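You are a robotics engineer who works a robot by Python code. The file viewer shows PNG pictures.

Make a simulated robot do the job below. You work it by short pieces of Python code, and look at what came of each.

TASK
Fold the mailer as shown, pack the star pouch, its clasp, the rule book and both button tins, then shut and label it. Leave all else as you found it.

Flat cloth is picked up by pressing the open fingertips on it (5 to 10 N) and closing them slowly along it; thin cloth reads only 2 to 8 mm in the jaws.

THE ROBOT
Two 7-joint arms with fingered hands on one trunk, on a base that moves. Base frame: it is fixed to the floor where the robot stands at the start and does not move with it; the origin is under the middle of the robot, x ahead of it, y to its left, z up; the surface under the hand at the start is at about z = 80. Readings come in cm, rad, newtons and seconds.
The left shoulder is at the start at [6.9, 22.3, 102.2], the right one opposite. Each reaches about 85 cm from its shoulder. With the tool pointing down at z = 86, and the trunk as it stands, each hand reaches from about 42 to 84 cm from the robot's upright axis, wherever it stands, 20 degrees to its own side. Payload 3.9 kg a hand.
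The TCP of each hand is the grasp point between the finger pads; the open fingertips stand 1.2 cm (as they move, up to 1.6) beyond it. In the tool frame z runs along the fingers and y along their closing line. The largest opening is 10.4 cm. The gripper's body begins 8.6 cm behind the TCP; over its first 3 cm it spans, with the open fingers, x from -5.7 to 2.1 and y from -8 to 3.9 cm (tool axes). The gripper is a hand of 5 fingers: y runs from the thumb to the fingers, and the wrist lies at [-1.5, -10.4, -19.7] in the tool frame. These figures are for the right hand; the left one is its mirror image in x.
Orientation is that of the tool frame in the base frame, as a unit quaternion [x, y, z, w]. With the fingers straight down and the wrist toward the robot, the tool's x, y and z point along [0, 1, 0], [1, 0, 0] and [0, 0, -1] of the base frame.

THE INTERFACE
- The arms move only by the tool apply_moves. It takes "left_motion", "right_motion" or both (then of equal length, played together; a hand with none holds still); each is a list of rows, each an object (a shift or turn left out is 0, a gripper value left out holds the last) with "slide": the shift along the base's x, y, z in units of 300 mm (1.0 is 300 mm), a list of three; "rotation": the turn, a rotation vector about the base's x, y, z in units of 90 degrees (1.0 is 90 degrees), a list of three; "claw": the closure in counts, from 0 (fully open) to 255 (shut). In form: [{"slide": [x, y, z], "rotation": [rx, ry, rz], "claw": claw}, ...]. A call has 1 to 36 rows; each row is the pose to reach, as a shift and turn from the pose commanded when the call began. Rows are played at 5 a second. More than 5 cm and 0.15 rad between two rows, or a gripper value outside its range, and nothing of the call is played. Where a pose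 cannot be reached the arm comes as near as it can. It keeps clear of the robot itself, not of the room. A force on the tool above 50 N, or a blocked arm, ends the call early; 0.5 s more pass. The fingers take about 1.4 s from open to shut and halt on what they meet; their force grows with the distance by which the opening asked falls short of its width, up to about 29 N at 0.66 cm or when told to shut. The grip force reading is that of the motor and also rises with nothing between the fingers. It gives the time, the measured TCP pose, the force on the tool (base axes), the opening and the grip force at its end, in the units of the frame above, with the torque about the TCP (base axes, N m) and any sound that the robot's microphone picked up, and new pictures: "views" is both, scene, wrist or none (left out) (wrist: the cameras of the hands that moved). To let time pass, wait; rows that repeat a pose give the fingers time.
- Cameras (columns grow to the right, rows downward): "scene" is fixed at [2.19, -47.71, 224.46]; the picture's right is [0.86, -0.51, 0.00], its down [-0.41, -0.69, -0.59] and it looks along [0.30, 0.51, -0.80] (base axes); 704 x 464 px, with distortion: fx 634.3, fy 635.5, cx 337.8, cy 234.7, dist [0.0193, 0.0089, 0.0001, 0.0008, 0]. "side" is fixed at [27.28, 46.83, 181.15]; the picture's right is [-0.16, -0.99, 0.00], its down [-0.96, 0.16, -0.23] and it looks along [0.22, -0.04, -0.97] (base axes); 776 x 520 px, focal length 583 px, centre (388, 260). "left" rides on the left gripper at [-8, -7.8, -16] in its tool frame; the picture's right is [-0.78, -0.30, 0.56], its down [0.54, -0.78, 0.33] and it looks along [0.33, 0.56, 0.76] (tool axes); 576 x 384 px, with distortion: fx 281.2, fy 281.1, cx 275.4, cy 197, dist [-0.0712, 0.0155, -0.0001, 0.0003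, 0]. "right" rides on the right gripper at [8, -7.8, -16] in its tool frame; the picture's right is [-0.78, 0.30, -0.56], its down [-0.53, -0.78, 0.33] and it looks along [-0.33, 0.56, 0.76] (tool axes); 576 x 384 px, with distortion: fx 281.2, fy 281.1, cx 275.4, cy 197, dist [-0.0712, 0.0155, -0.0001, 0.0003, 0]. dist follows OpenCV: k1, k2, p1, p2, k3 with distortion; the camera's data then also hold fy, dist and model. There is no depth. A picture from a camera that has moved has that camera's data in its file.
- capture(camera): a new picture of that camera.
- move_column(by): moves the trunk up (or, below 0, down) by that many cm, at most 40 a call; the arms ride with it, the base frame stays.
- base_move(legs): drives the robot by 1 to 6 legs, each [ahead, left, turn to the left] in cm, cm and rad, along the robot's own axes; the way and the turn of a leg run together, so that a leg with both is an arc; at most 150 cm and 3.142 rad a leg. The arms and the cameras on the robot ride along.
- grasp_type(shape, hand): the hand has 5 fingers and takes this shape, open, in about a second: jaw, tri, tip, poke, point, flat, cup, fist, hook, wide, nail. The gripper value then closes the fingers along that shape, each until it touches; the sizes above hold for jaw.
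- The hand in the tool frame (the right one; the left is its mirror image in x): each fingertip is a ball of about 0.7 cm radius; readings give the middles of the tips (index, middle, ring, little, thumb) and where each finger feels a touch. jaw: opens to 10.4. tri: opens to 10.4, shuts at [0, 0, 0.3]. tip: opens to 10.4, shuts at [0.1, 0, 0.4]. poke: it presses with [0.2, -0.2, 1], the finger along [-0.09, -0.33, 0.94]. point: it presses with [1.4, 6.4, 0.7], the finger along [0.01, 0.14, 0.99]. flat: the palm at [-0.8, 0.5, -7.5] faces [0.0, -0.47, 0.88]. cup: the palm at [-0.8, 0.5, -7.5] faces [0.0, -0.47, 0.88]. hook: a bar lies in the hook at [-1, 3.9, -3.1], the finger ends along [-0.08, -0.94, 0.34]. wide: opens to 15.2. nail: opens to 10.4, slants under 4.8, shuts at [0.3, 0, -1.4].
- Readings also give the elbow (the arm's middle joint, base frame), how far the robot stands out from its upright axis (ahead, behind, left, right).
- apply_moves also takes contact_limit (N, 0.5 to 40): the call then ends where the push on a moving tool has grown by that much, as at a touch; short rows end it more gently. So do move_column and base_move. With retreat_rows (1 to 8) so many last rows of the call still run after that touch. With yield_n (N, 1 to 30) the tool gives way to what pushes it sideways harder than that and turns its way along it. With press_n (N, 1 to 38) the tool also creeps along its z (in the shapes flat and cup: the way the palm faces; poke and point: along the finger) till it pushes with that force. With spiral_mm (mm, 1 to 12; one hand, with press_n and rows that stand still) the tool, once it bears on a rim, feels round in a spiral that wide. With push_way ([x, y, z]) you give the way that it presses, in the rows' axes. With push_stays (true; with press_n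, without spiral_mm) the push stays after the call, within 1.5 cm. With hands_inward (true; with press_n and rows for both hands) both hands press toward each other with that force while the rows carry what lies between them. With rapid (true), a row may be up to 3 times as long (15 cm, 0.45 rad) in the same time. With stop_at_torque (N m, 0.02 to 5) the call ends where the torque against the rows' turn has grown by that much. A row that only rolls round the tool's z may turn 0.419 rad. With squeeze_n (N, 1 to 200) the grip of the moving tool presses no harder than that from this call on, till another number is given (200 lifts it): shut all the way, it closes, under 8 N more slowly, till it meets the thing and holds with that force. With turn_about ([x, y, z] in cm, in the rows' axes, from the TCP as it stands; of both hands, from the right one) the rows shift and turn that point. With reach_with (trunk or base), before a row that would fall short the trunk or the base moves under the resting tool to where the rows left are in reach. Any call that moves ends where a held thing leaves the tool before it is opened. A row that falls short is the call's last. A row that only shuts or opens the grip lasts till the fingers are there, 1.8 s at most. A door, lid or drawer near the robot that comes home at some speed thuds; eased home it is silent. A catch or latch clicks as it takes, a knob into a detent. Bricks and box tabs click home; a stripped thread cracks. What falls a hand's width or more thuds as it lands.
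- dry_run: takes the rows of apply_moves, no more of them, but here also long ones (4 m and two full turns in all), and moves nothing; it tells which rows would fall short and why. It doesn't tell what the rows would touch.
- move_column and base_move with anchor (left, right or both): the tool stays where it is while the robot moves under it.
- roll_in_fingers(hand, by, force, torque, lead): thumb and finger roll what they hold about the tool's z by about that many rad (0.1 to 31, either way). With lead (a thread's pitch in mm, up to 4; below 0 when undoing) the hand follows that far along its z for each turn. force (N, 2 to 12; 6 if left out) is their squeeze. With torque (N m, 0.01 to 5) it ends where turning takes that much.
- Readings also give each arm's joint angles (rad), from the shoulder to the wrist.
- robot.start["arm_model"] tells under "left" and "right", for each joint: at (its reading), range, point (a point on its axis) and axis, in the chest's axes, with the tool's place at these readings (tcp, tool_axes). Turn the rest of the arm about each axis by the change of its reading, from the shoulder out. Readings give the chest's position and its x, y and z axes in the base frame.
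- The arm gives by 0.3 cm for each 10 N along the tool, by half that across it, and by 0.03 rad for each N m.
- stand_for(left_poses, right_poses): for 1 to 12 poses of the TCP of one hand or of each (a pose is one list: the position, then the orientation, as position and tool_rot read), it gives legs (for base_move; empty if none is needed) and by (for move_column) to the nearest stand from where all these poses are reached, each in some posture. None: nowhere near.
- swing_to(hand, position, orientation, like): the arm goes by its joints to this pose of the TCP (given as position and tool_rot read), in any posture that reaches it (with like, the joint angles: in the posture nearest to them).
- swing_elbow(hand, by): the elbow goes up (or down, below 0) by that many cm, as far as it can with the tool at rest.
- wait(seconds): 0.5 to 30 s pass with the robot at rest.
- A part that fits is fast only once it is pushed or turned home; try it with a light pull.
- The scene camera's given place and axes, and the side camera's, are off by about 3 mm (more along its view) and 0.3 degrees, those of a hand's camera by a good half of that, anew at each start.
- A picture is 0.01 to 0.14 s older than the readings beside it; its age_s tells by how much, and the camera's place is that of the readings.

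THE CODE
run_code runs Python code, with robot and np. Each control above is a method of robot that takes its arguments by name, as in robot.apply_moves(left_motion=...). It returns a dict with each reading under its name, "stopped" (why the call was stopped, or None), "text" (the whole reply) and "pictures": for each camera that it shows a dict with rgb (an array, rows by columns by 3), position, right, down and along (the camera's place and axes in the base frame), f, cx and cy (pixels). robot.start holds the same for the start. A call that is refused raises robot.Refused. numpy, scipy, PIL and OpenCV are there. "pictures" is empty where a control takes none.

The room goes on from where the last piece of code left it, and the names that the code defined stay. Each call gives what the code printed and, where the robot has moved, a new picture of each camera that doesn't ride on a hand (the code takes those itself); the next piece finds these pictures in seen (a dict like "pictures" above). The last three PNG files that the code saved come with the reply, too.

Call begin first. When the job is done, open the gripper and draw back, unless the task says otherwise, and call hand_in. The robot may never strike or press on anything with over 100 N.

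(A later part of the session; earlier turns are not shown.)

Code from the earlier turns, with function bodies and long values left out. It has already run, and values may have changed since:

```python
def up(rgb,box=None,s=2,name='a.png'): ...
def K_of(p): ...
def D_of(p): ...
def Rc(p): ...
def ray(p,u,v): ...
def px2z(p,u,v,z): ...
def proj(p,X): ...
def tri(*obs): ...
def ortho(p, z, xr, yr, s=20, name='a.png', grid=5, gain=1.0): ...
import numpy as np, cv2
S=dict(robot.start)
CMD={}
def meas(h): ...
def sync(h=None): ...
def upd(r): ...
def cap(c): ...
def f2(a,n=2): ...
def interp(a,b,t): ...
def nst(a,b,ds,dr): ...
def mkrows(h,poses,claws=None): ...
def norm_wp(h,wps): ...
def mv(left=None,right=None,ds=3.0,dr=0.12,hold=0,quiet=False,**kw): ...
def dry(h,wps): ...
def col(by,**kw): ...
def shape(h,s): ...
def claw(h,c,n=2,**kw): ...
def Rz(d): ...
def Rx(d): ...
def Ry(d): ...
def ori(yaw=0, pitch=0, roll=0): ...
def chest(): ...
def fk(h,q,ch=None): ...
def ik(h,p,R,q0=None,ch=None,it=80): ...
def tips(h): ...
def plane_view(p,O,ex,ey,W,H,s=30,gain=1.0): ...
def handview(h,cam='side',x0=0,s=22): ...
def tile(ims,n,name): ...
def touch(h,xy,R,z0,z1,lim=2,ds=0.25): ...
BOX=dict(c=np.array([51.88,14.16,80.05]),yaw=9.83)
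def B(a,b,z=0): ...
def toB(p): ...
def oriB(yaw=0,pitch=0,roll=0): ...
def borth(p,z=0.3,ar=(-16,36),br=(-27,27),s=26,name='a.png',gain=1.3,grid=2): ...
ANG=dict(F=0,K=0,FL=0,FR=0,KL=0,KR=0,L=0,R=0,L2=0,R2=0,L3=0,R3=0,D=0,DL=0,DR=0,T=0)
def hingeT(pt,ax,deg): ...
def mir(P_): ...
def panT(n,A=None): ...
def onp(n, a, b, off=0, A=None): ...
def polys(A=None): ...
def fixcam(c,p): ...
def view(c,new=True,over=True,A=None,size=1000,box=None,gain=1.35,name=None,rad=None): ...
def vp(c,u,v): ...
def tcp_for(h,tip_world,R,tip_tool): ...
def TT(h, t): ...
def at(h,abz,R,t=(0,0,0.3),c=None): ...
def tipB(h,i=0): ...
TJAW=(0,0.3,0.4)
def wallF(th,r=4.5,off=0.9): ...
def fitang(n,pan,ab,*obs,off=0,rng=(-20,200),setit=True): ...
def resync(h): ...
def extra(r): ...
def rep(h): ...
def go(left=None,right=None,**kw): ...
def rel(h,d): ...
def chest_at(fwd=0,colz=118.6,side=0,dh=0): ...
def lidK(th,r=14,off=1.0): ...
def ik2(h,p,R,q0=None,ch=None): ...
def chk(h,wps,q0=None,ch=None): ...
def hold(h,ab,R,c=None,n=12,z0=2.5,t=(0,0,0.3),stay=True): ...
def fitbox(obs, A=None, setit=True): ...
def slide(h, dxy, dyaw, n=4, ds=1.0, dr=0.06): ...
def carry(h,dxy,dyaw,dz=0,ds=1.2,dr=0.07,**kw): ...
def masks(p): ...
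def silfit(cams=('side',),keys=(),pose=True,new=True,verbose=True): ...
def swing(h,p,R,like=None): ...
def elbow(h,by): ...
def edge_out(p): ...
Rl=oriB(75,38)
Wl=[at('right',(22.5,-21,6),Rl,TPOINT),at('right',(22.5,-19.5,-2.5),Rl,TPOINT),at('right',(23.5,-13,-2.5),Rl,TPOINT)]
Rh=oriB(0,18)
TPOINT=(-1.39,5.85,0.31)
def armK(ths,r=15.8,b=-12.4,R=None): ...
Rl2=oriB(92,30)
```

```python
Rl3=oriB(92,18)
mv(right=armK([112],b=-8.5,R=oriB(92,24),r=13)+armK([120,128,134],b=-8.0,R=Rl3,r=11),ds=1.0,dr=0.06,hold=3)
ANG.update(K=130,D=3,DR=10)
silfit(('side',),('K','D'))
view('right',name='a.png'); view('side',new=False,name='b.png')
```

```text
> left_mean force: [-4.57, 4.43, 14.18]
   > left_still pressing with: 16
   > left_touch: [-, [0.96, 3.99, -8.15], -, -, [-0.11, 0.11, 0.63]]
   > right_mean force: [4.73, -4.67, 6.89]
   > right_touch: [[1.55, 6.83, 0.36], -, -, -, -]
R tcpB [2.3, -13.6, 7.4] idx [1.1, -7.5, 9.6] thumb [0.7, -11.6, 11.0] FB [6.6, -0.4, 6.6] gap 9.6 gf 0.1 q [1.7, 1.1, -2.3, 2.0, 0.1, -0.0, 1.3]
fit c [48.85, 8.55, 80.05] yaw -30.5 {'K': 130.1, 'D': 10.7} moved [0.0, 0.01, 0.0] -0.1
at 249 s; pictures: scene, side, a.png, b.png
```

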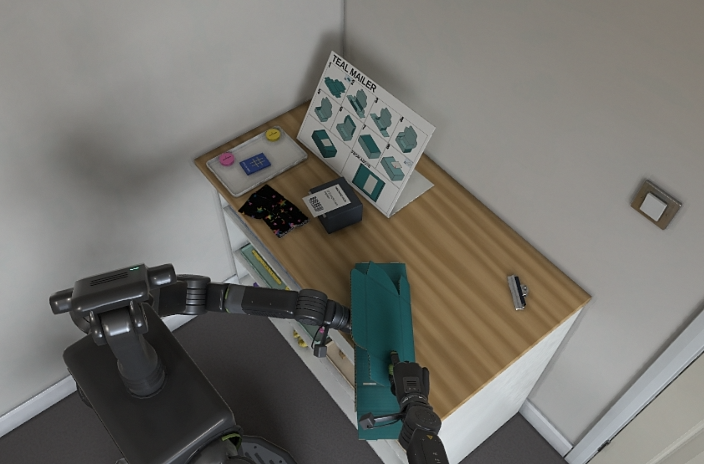

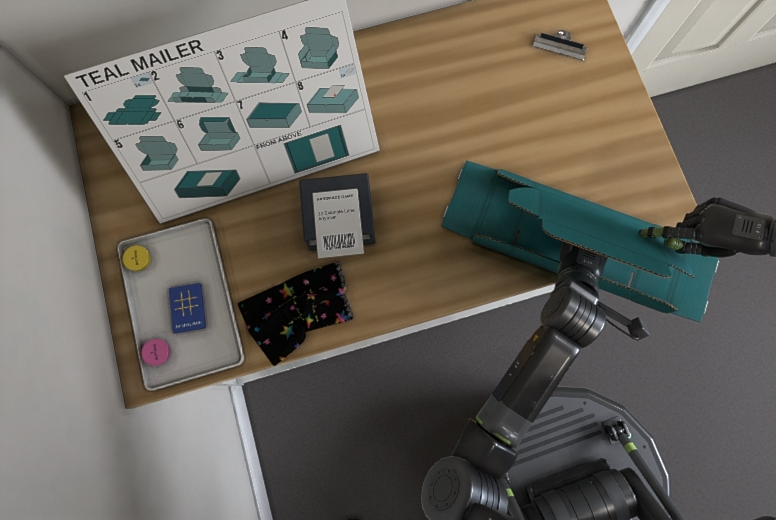

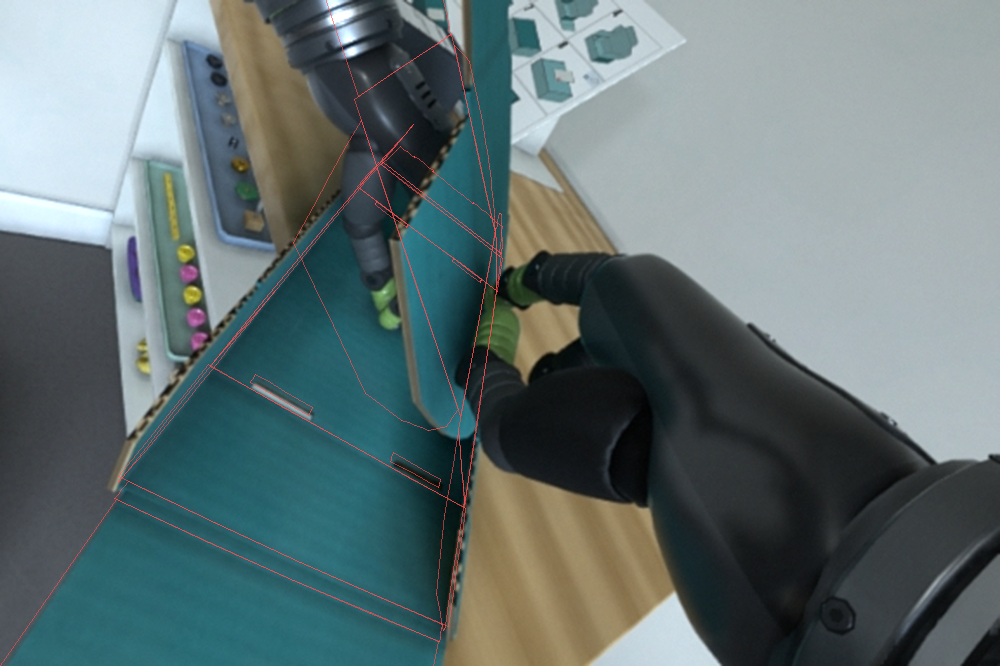

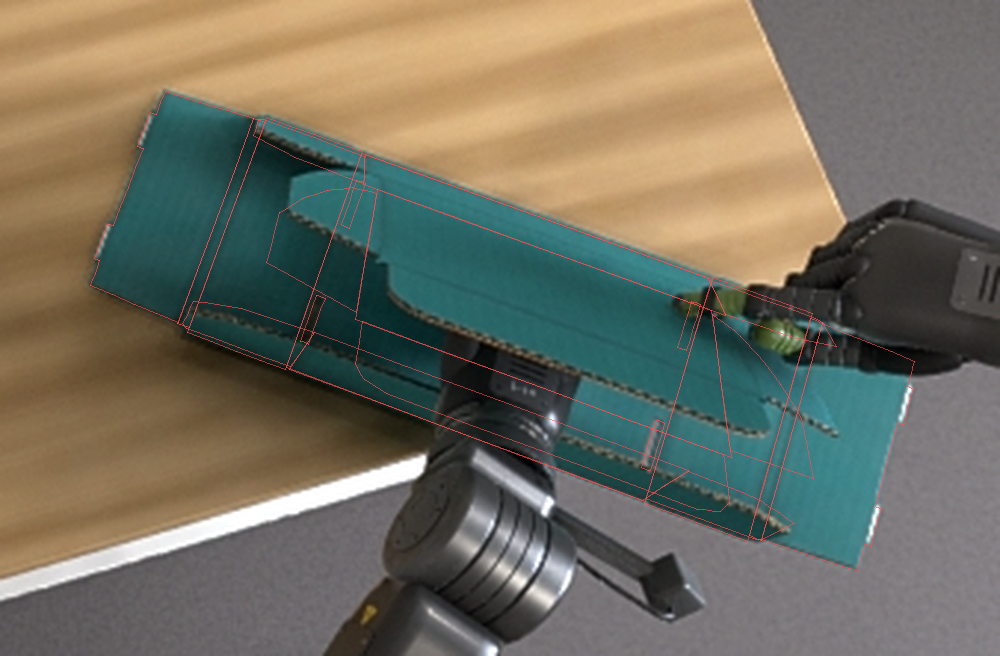

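```python
mv(right=armK([130],b=-8.0,R=Rl3,r=11),hold=8)
mv(right=armK([120,105,90,75],b=-9.0,R=Rl3,r=12)+[at('right',(12,-20,12),Rl3,TPOINT)],ds=1.5,hold=2)
ANG.update(K=85,D=0,DR=8)
view('right',name='a.png'); view('side',name='b.png'); view('left',name='c.png')
```

```text
> left_mean force: [-4.52, 3.59, 14.51]
   > left_still pressing with: 16
   > left_touch: [-, [1.0, 3.97, -8.23], -, -, [-0.13, 0.19, 0.62]]
   > right_mean force: [5.41, -0.34, 3.73]
   > right_touch: [[1.93, 6.62, 0.46], -, -, -, -]
R tcpB [2.9, -13.5, 7.8] idx [1.3, -7.7, 9.8] thumb [1.2, -11.5, 11.4] FB [3.5, 1.2, 4.3] gap 9.6 gf 0.0 q [1.8, 1.0, -2.3, 1.9, 0.2, -0.0, 1.3]
   > left_mean force: [-0.31, 1.92, 15.46]
   > left_still pressing with: 16
   > left_touch: [-, [0.62, 0.45, 0.71], -, -, [0.04, 0.08, 0.67]]
   > right_mean force: [-0.02, 0.22, 0.0]
R tcpB [13.5, -25.6, 10.1] idx [11.8, -19.8, 12.0] thumb [11.8, -23.6, 13.7] FB [0.8, 0.0, -0.6] gap 9.6 gf 0.1 q [1.8, 1.4, -2.2, 1.7, -0.5, 0.5, 1.7]
at 257 s; pictures: scene, side, a.png, b.png, c.png
```

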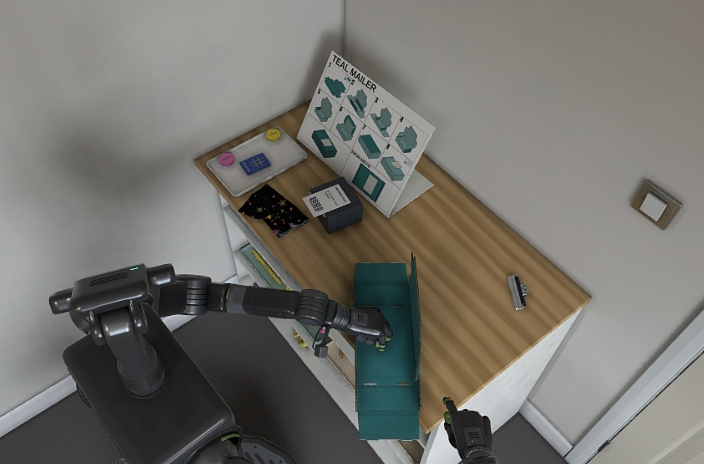

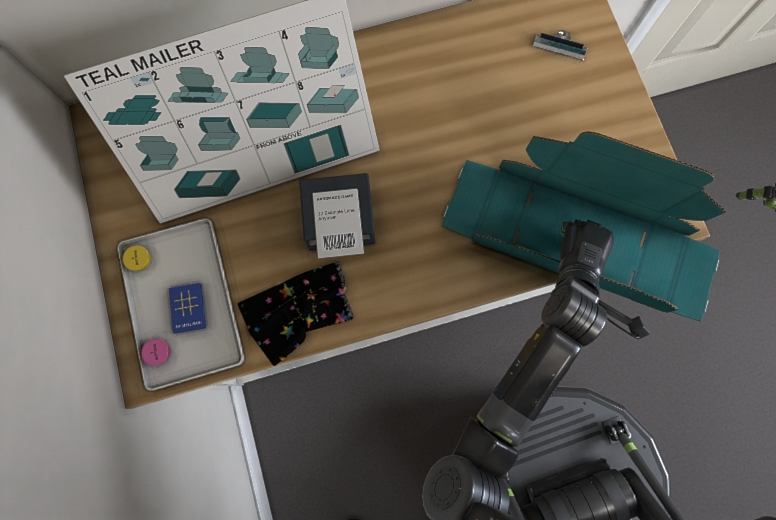

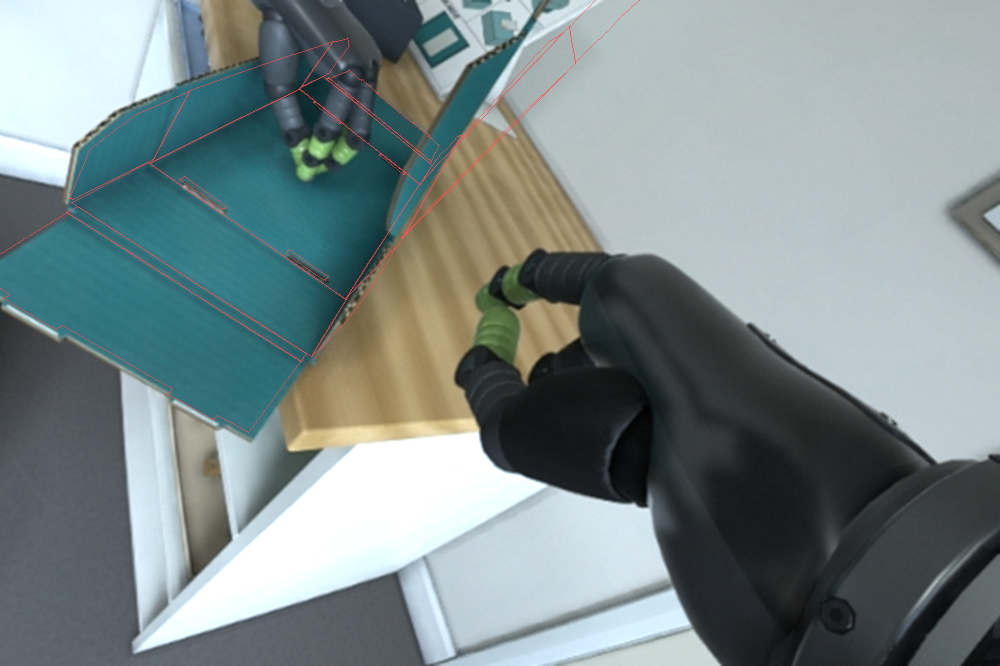

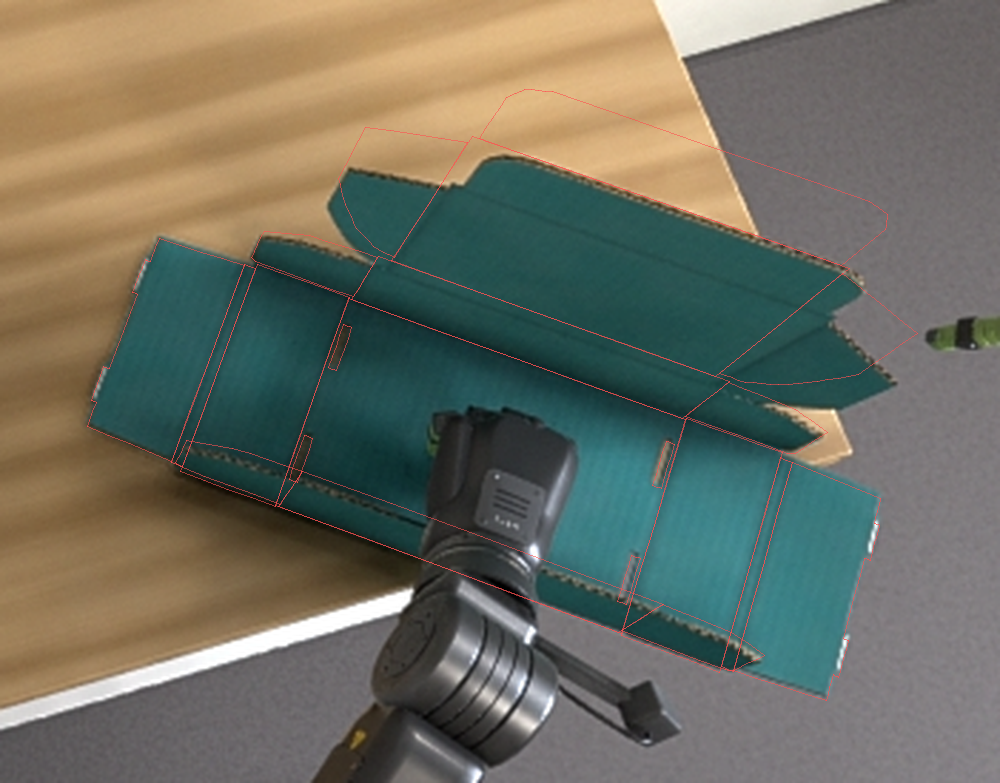

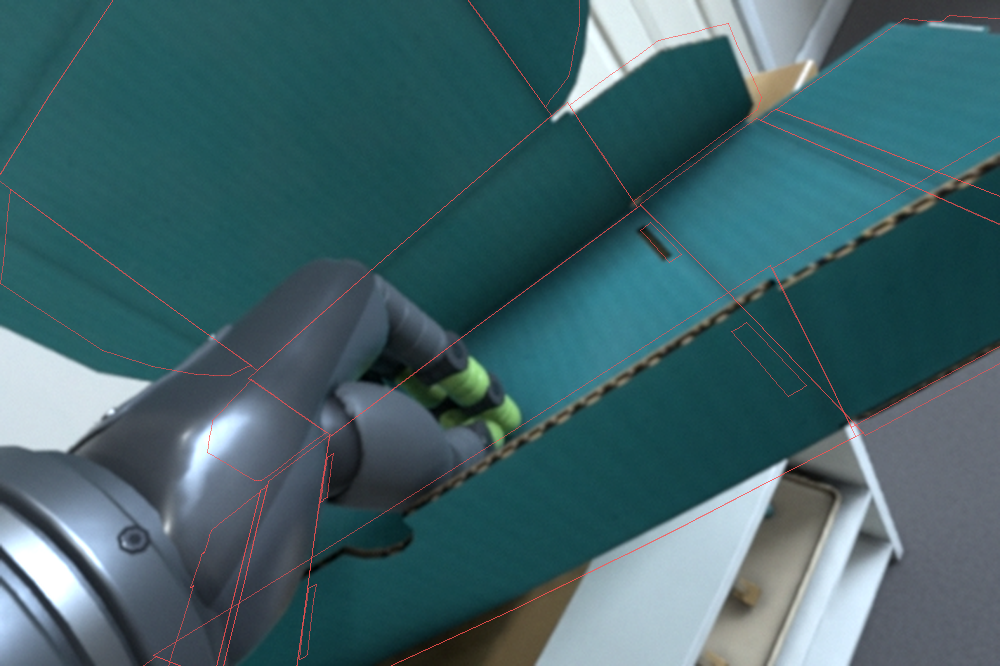

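```python
ANG.update(K=86,D=11,DR=12,F=93)
silfit(('side','right'),('K','D','DR'),pose=False,new=False)
view('right',new=False,name='a.png'); view('side',new=False,name='b.png'); view('left',new=False,name='c.png')
```

```text
fit c [48.85, 8.55, 80.05] yaw -30.5 {'K': 91.7, 'D': 3.2, 'DR': 10.6} moved [0.0, 0.0, 0.0] 0.0
at 257 s; pictures: a.png, b.png, c.png
```

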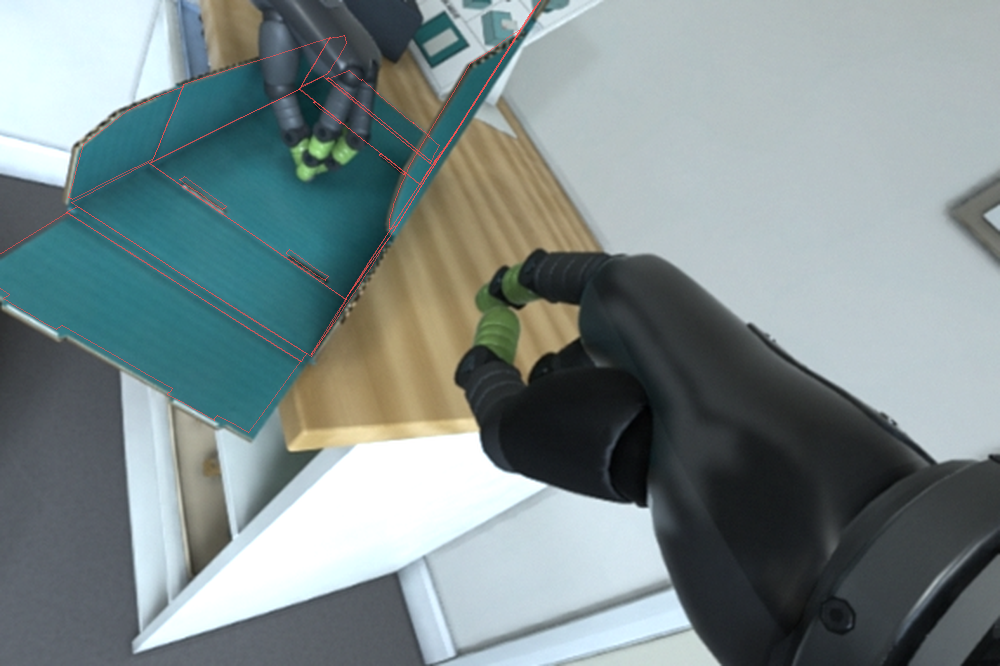

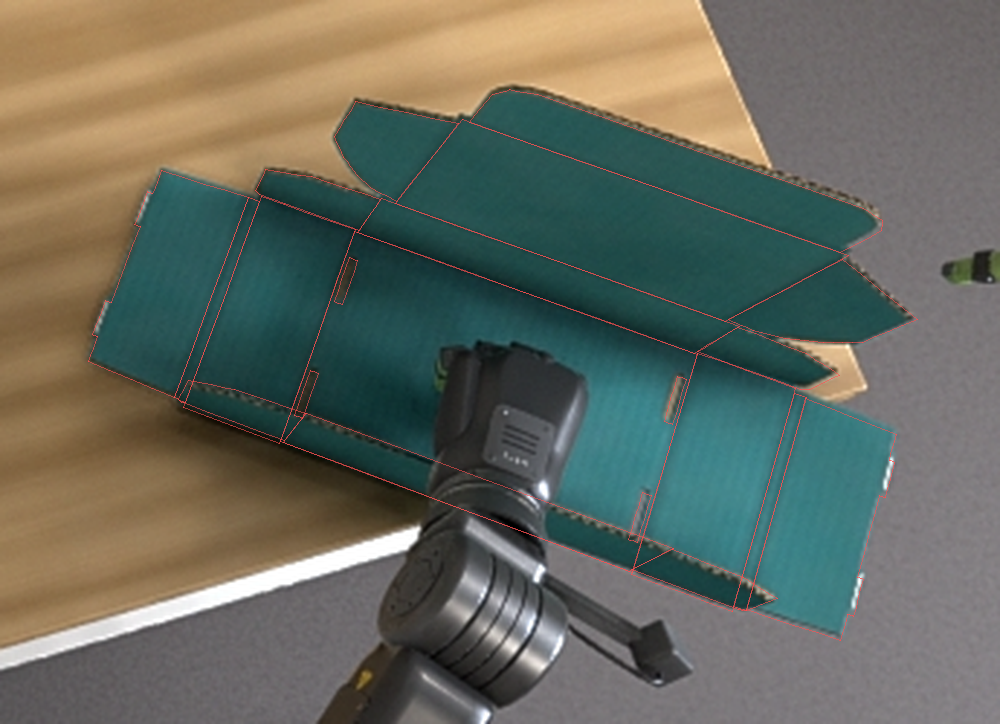

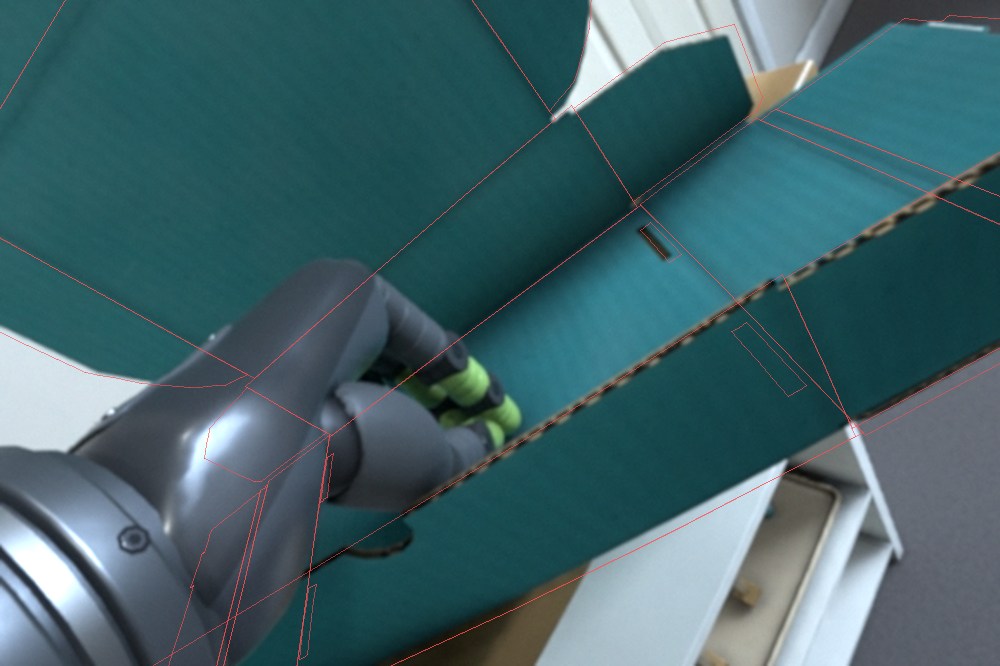

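```python
def earpt(sa,sb,phi,r=4.8,off=0.9,z=3.6):
    # sa=+1 back ear, -1 front ear; sb=+1 left, -1 right
    t=np.radians(phi)
    return (sa*(7.35-r*np.sin(t)+off*np.cos(t)), sb*(11+r*np.cos(t)+off*np.sin(t)), z)
W=[at('right',(10.5,-21,5),oriB(88,15),TPOINT),at('right',(10.0,-16,3.6),oriB(88,15),TPOINT)]
for phi,yw in [(0,88),(20,88),(40,84),(60,78),(80,70),(100,63),(115,58),(126,56)]:
    W.append(at('right',earpt(1,-1,phi),oriB(yw,15),TPOINT))
chk('right',[W[1],W[5],W[-1]])
go(right=W[:2],ds=2.5)
mv(right=W[2:],ds=0.9,dr=0.08,hold=10)
view('right',name='a.png',A=dict(ANG,KR=126)); view('left',name='b.png',A=dict(ANG,KR=126))
mv(right=[W[-3],W[-4],at('right',(1,-17,4),oriB(70,15),TPOINT)],ds=1.5,hold=2)
view('right',name='c.png',A=dict(ANG,KR=90))
```

```text
r [11.2, -21.8, 2.4] err 0.0 0.0 q [1.6, 1.2, -2.2, 1.7, -0.4, 0.2, 1.7] elb [21.0, -44.0, 117.0] wr [12.0, -37.0, 19.0]
r [3.8, -20.1, 2.4] err 0.0 0.0 q [1.7, 1.1, -2.5, 2.0, -0.4, -0.3, 1.8] elb [22.0, -43.0, 119.0] wr [2.0, -35.0, 19.0]
r [0.9, -14.4, 2.4] err 0.0 0.0 q [1.7, 0.8, -2.4, 2.1, -0.1, -0.9, 2.0] elb [29.0, -36.0, 118.0] wr [-6.0, -28.0, 19.0]
   > left_still pressing with: 16
   > left_touch: [-, [0.72, 0.43, 0.86], -, -, [-0.03, 0.1, 0.55]]
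R tcpB [11.4, -21.8, 2.5] idx [10.2, -15.8, 4.1] thumb [9.9, -19.5, 6.0] FB [-0.0, 0.4, -0.1] gap 9.6 gf 0.1 q [1.6, 1.2, -2.1, 1.7, -0.4, 0.2, 1.7]
   > left_mean force: [-3.89, 4.17, 14.83]
   > left_still pressing with: 16
   > left_touch: [-, -, -, -, [0.02, 0.07, 0.59]]
   > right_mean force: [-1.04, -4.46, 0.94]
   > right_touch: [-, -, -, -, [2.19, 3.08, -2.49]]
R tcpB [0.9, -14.5, 2.5] idx [3.0, -8.7, 4.2] thumb [0.6, -11.6, 6.0] FB [2.5, -4.7, 1.6] gap 9.6 gf 0.1 q [1.4, 0.9, -2.1, 2.1, -0.0, -0.9, 1.7]
   > left_mean force: [-3.68, 3.74, 15.49]
   > left_still pressing with: 16
   > left_touch: [-, -, -, -, [-0.02, 0.03, 0.63]]
   > right_mean force: [2.96, -0.92, 1.44]
   > right_touch: [[1.74, 6.2, 0.34], -, -, -, -]
R tcpB [0.5, -22.7, 2.9] idx [1.3, -16.6, 4.6] thumb [-0.5, -20.0, 6.3] FB [3.0, 1.3, 1.2] gap 0.0 gf 0.1 q [1.4, 1.3, -2.2, 2.2, -0.2, -0.5, 1.5]
at 266 s; pictures: scene, side, a.png, b.png, c.png
```

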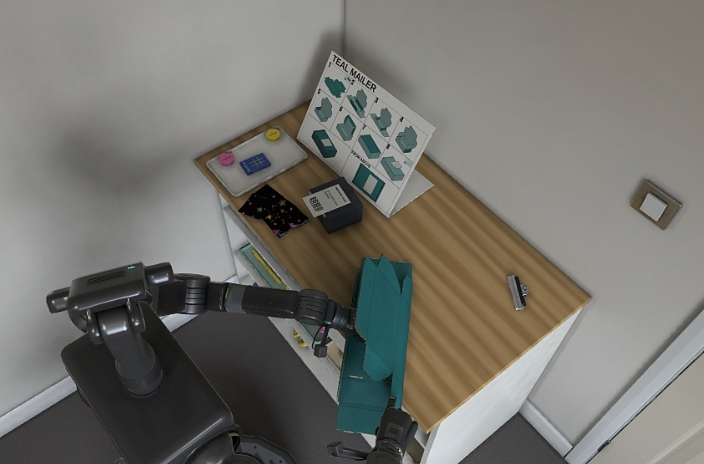

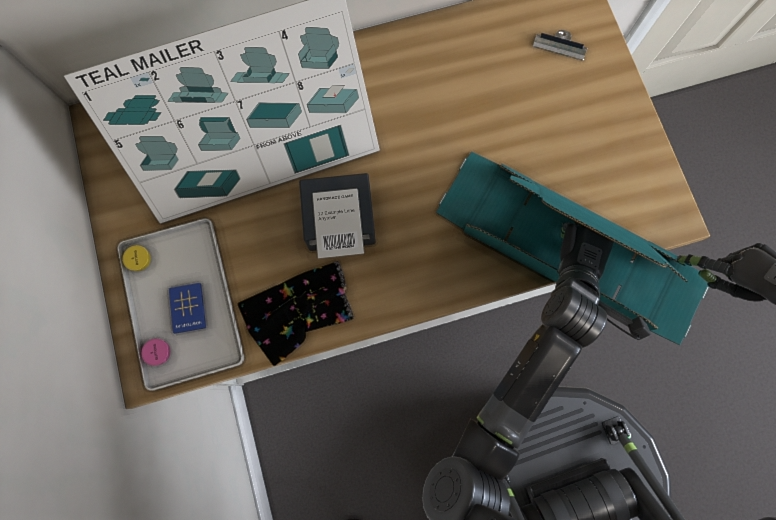

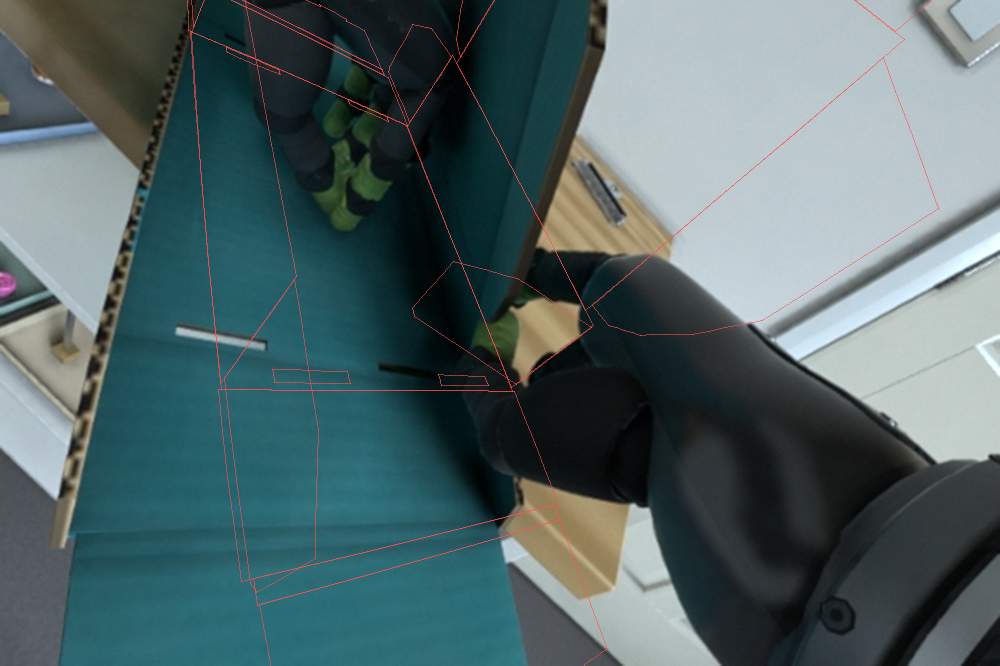

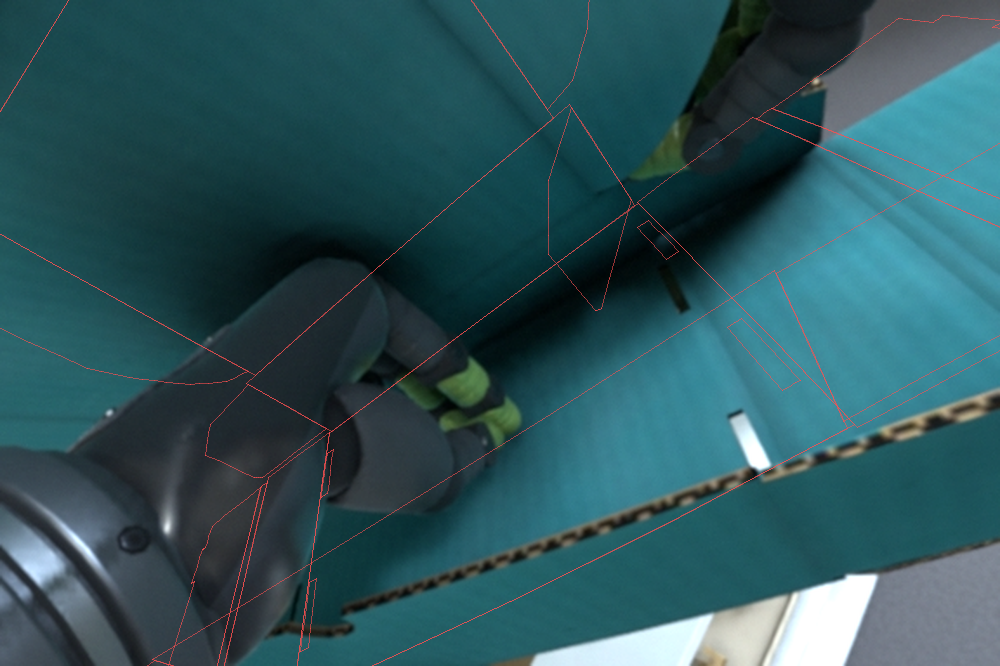

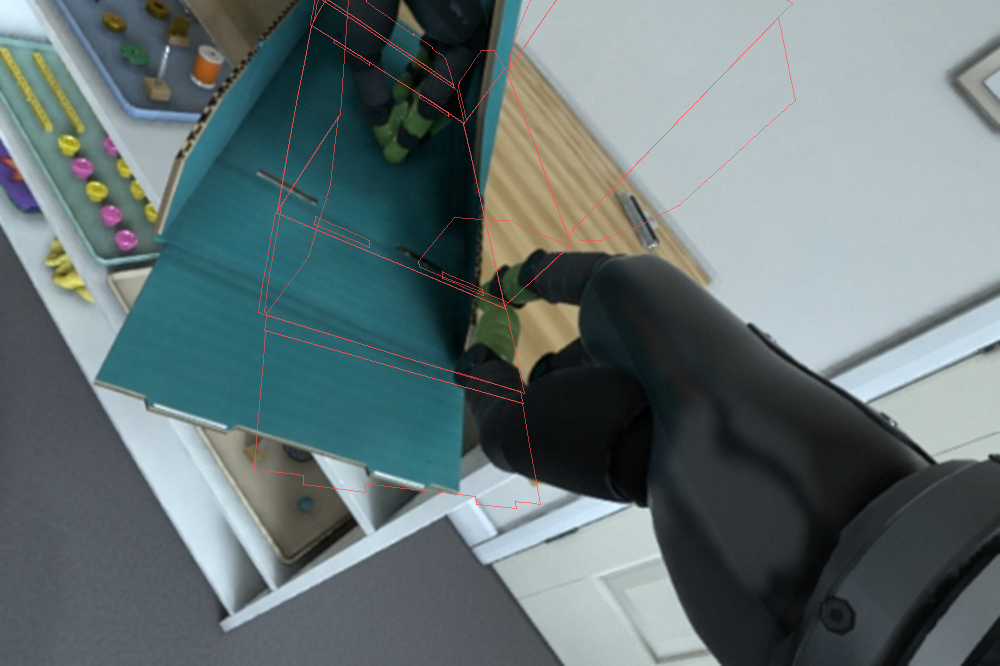

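```python
mv(right=[rel('right',(3,-1,0.5)),rel('right',(6,-5,1.5))],ds=1.0,hold=2)
BOX['yaw']-=10; ANG.update(K=95)
silfit(('side',),('K','D'))
view('right',name='a.png'); view('side',new=False,name='b.png'); view('left',name='c.png')
```

```text
> left_mean force: [-2.8, 3.42, 14.35]
   > left_still pressing with: 16
   > left_touch: [-, -, -, -, [0.04, 0.15, 0.47]]
   > right_mean force: [-0.31, 0.11, -0.28]
R tcpB [6.1, -27.9, 4.4] idx [6.8, -21.9, 6.1] thumb [5.2, -25.2, 7.8] FB [0.8, 0.7, -0.6] gap 9.59 gf 0.1 q [1.6, 1.5, -2.2, 2.1, 0.2, -0.2, 1.1]
fit c [48.02, 10.25, 80.05] yaw -39.1 {'K': 95.1, 'D': -0.8} moved [-0.83, 1.7, 0.0] 1.4
at 269 s; pictures: scene, side, a.png, b.png, c.png
```

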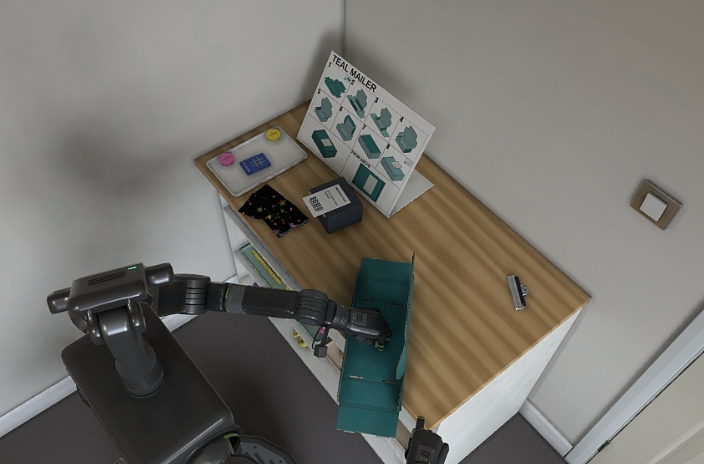

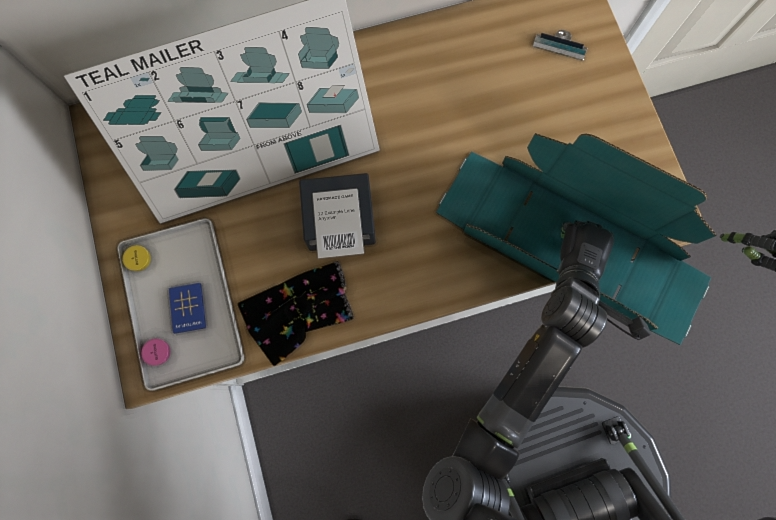

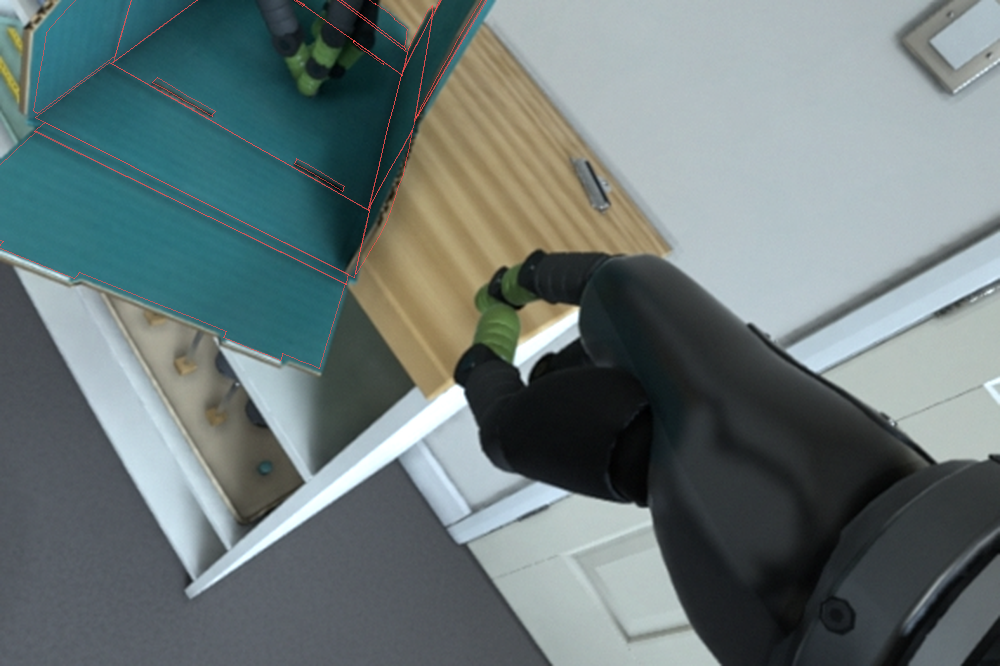

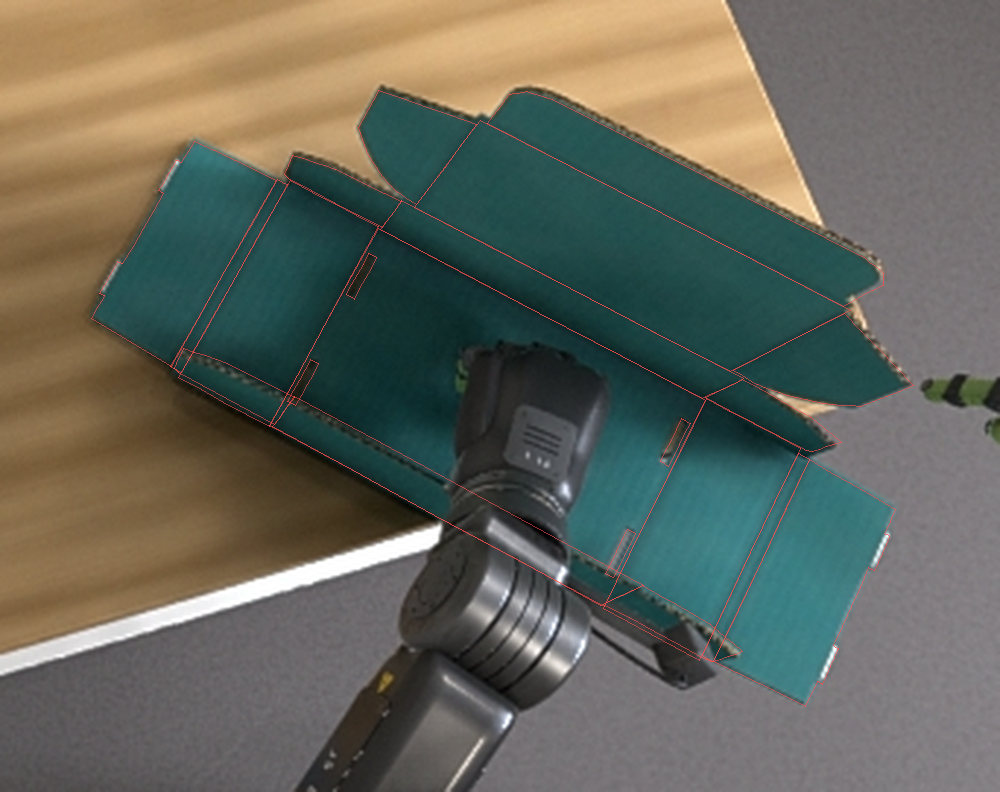

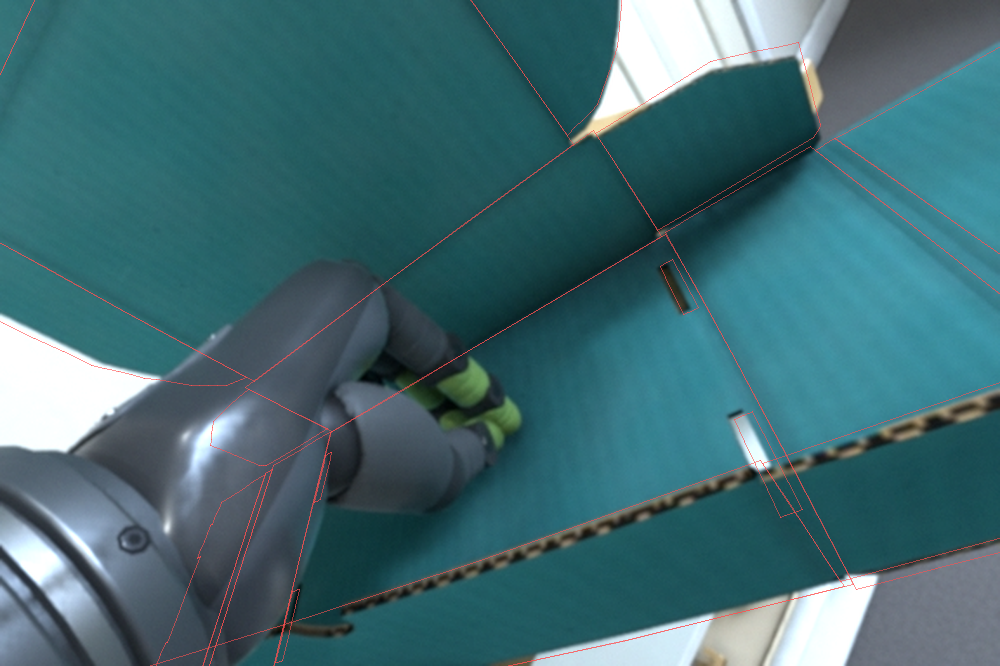

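```python
go(right=[rel('right',(-3,-8,8))],ds=3,quiet=True)
go(left=[rel('left',(0,0,4)),at('left',(-3,2,10),oriB(0,5),TJAW)],ds=2.5,quiet=True)
def pinchF(h,b,z=3.1,aoff=-7.0):
    Rp=oriB(0,0)
    go(**{h:[at(h,(aoff,b,10.5),Rp,c=165)]},ds=3.5,hold=1,quiet=True)
    go(**{h:[at(h,(aoff,b,z),Rp)]},ds=2.5,quiet=True)
    mv(**{h:[(None,None,c) for c in (200,230,255,255)]},squeeze_n=29)
def unpinch(h,up=8):
    mv(**{h:[(None,None,c) for c in (235,205,170,165)]},quiet=True)
    go(**{h:rel(h,(0,0,up))},ds=3,quiet=True)
pinchF('left',3.0)
carry('left',(2.6,0.8),24,dz=0.15,hold=1)
unpinch('left')
silfit(('side',),('K','D'))
print(edge_out(B(0,0)))
view('side',new=False,name='b.png'); view('left',name='c.png')
```

```text
!! left off by 1.22 0.01
   > left_mean force: [-0.1, 0.04, -0.07]
   > left_touch: [[-0.98, 0.37, 0.34], [0.94, 0.25, 0.25], [2.71, -0.02, -0.13], -, [-0.26, 0.0, 0.12]]
   > right_mean force: [0.04, 0.04, 0.17]
L tcpB [-7.1, 3.0, 3.2] idx [-6.3, 2.0, 2.9] thumb [-7.5, 2.9, 3.1] FB [-0.8, 0.2, 0.8] gap 0.42 gf 29.1 q [0.8, 0.4, -0.9, 1.6, 0.8, -1.1, 0.0]
   > left_touch: [[-0.53, 0.46, 0.41], [1.02, 0.26, 0.2], [2.57, -0.06, -0.11], -, [0.03, 0.14, 0.04]]
L tcpB [-6.3, 2.2, 3.4] idx [-5.3, 1.9, 3.1] thumb [-6.6, 1.9, 3.3] FB [-0.1, 0.1, -0.7] gap 0.42 gf 29.4 q [0.7, 0.4, -0.9, 1.7, 0.5, -1.3, 0.6]
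fit c [51.6, 11.98, 80.05] yaw -7.4 {'K': 93.4, 'D': -1.7} moved [0.97, 0.93, 0.0] 7.6
(-25.6, -9.1)
at 281 s; pictures: scene, side, b.png, c.png
```

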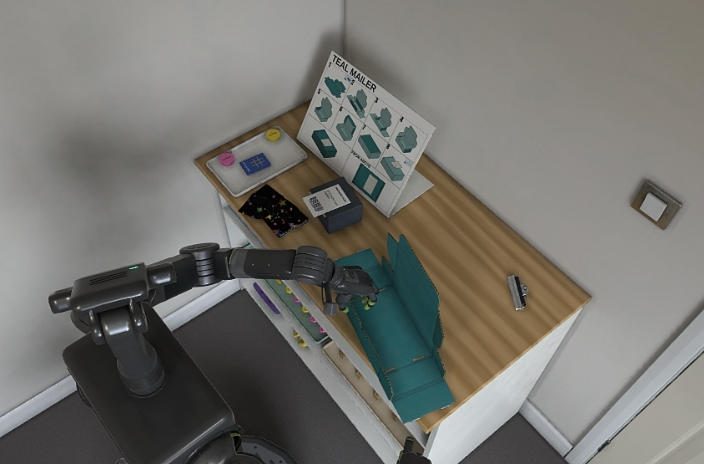

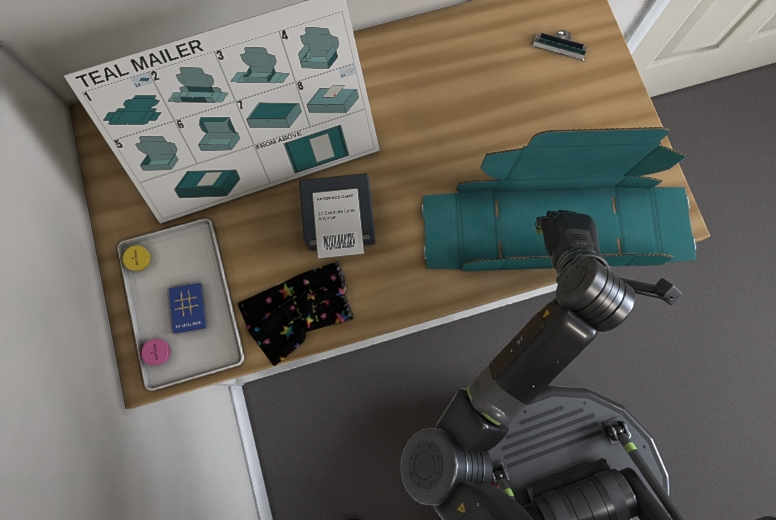

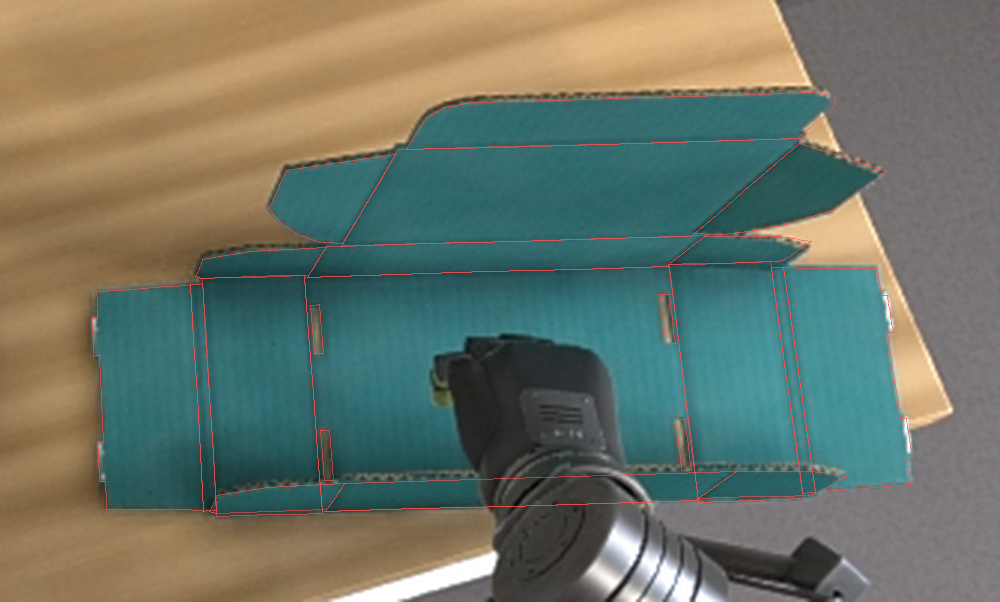

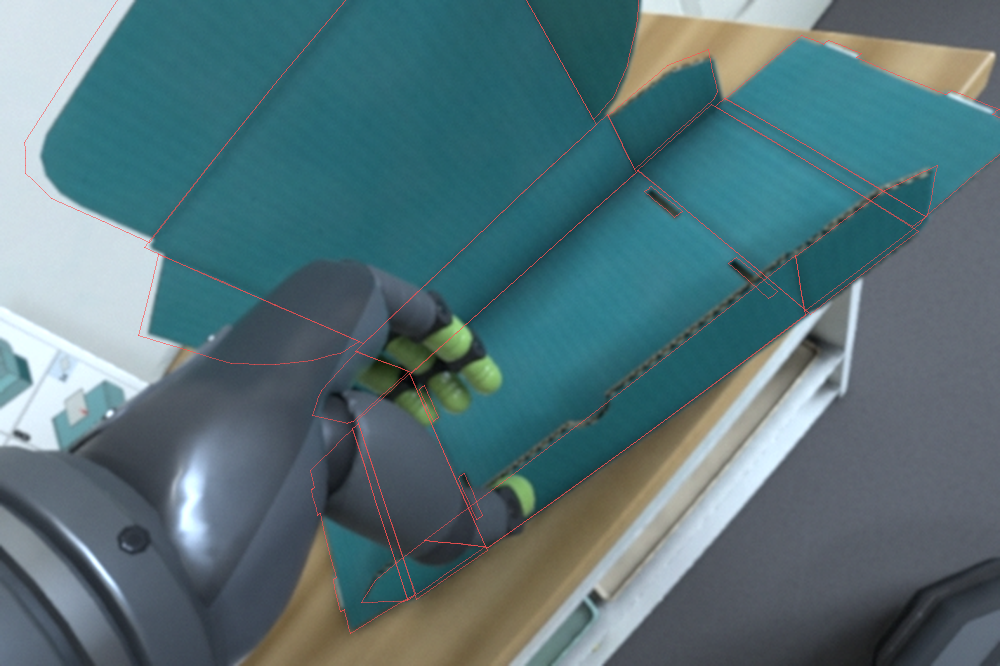

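```python
go(left=rel('left',(-4,2,2)),quiet=True)
r=upd(robot.base_move(legs=[[7,0,0]])); extra(r); sync(); print(S['robot x, y, heading'])
Rh=oriB(0,2)
go(left=[at('left',(-0.5,-2.5,10),Rh,c=110),at('left',(-0.2,-2.8,3),Rh)],ds=2.5,quiet=True)
hold('left',(1.3,-2.8),Rh,n=15,z0=2.0)
W=[at('right',(10.5,-22,6),oriB(85,15),TPOINT),at('right',(10.5,-16,2.8),oriB(85,15),TPOINT)]
for phi,yw in [(0,85),(20,85),(40,82),(60,78),(80,70),(100,63),(115,58),(126,56)]:
    W.append(at('right',earpt(1,-1,phi,z=2.8,r=5),oriB(yw,15),TPOINT))
chk('right',[W[1],W[5],W[-1]])
go(right=W[:2],ds=3)
view('right',name='a.png',A=dict(ANG,K=86))
mv(right=W[2:6],ds=0.7,dr=0.08,contact_limit=6)
view('right',name='b.png',A=dict(ANG,K=86,KR=60)); view('left',name='c.png',A=dict(ANG,K=86,KR=60))
```

```text
[3.36, 6.28, 0.173]
   > left_touch: [-, -, -, -, [-0.44, -4.2, 1.07]]
   > stopped in row 5 (left hand): the force on the tool changed by as much as was asked; the commanded pose now lies on the row's line, as far along as the tool got
   > left_mean force: [0.31, 0.4, 12.35]
   > left_still pressing with: 15
   > left_touch: [-, [1.09, 6.41, -3.5], -, -, [-0.29, -4.2, 1.13]]
   > right_mean force: [-0.39, 0.3, -0.18]
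L tcpB [1.3, -2.9, 1.5] idx [4.9, -3.5, 1.1] thumb [-2.4, -2.8, 1.1] FB [-0.7, 0.9, 14.1] gap 5.88 gf 0.1 q [0.8, 0.1, -1.1, 1.6, 0.2, -1.3, 0.8]
r [11.4, -21.8, 1.6] err 0.0 0.0 q [1.2, 0.9, -1.6, 1.2, 2.5, -0.8, -1.5] elb [33.0, -37.0, 110.0] wr [12.0, -37.0, 18.0]
r [3.6, -20.2, 1.6] err 0.0 0.0 q [1.2, 1.1, -1.7, 1.7, 2.3, -0.4, -1.2] elb [29.0, -41.0, 112.0] wr [2.0, -35.0, 18.0]
r [0.7, -14.3, 1.6] err 0.0 0.0 q [1.7, 0.8, -2.5, 2.0, 2.7, 0.4, -1.0] elb [36.0, -34.0, 120.0] wr [-7.0, -28.0, 18.0]
   > left_still pressing with: 15
   > left_touch: [-, -, -, -, [-0.44, -4.27, 1.06]]
R tcpB [11.3, -21.7, 1.6] idx [10.5, -15.7, 3.2] thumb [9.7, -19.3, 5.0] FB [0.2, -0.1, 0.4] gap 9.59 gf 0.0 q [1.2, 0.9, -1.6, 1.2, 2.5, -0.8, -1.5]
   > left_still pressing with: 15
   > left_touch: [-, [1.06, 6.48, -3.65], -, -, [-0.4, -4.26, 1.2]]
   > right_touch: [[1.87, 6.97, 0.58], -, -, -, -]
R tcpB [3.7, -20.2, 1.8] idx [3.7, -13.9, 3.4] thumb [2.4, -17.7, 5.2] FB [-0.0, -0.5, 0.1] gap 0.03 gf 0.0 q [1.2, 1.1, -1.7, 1.7, 2.3, -0.4, -1.2]
at 298 s; pictures: scene, side, a.png, b.png, c.png
```

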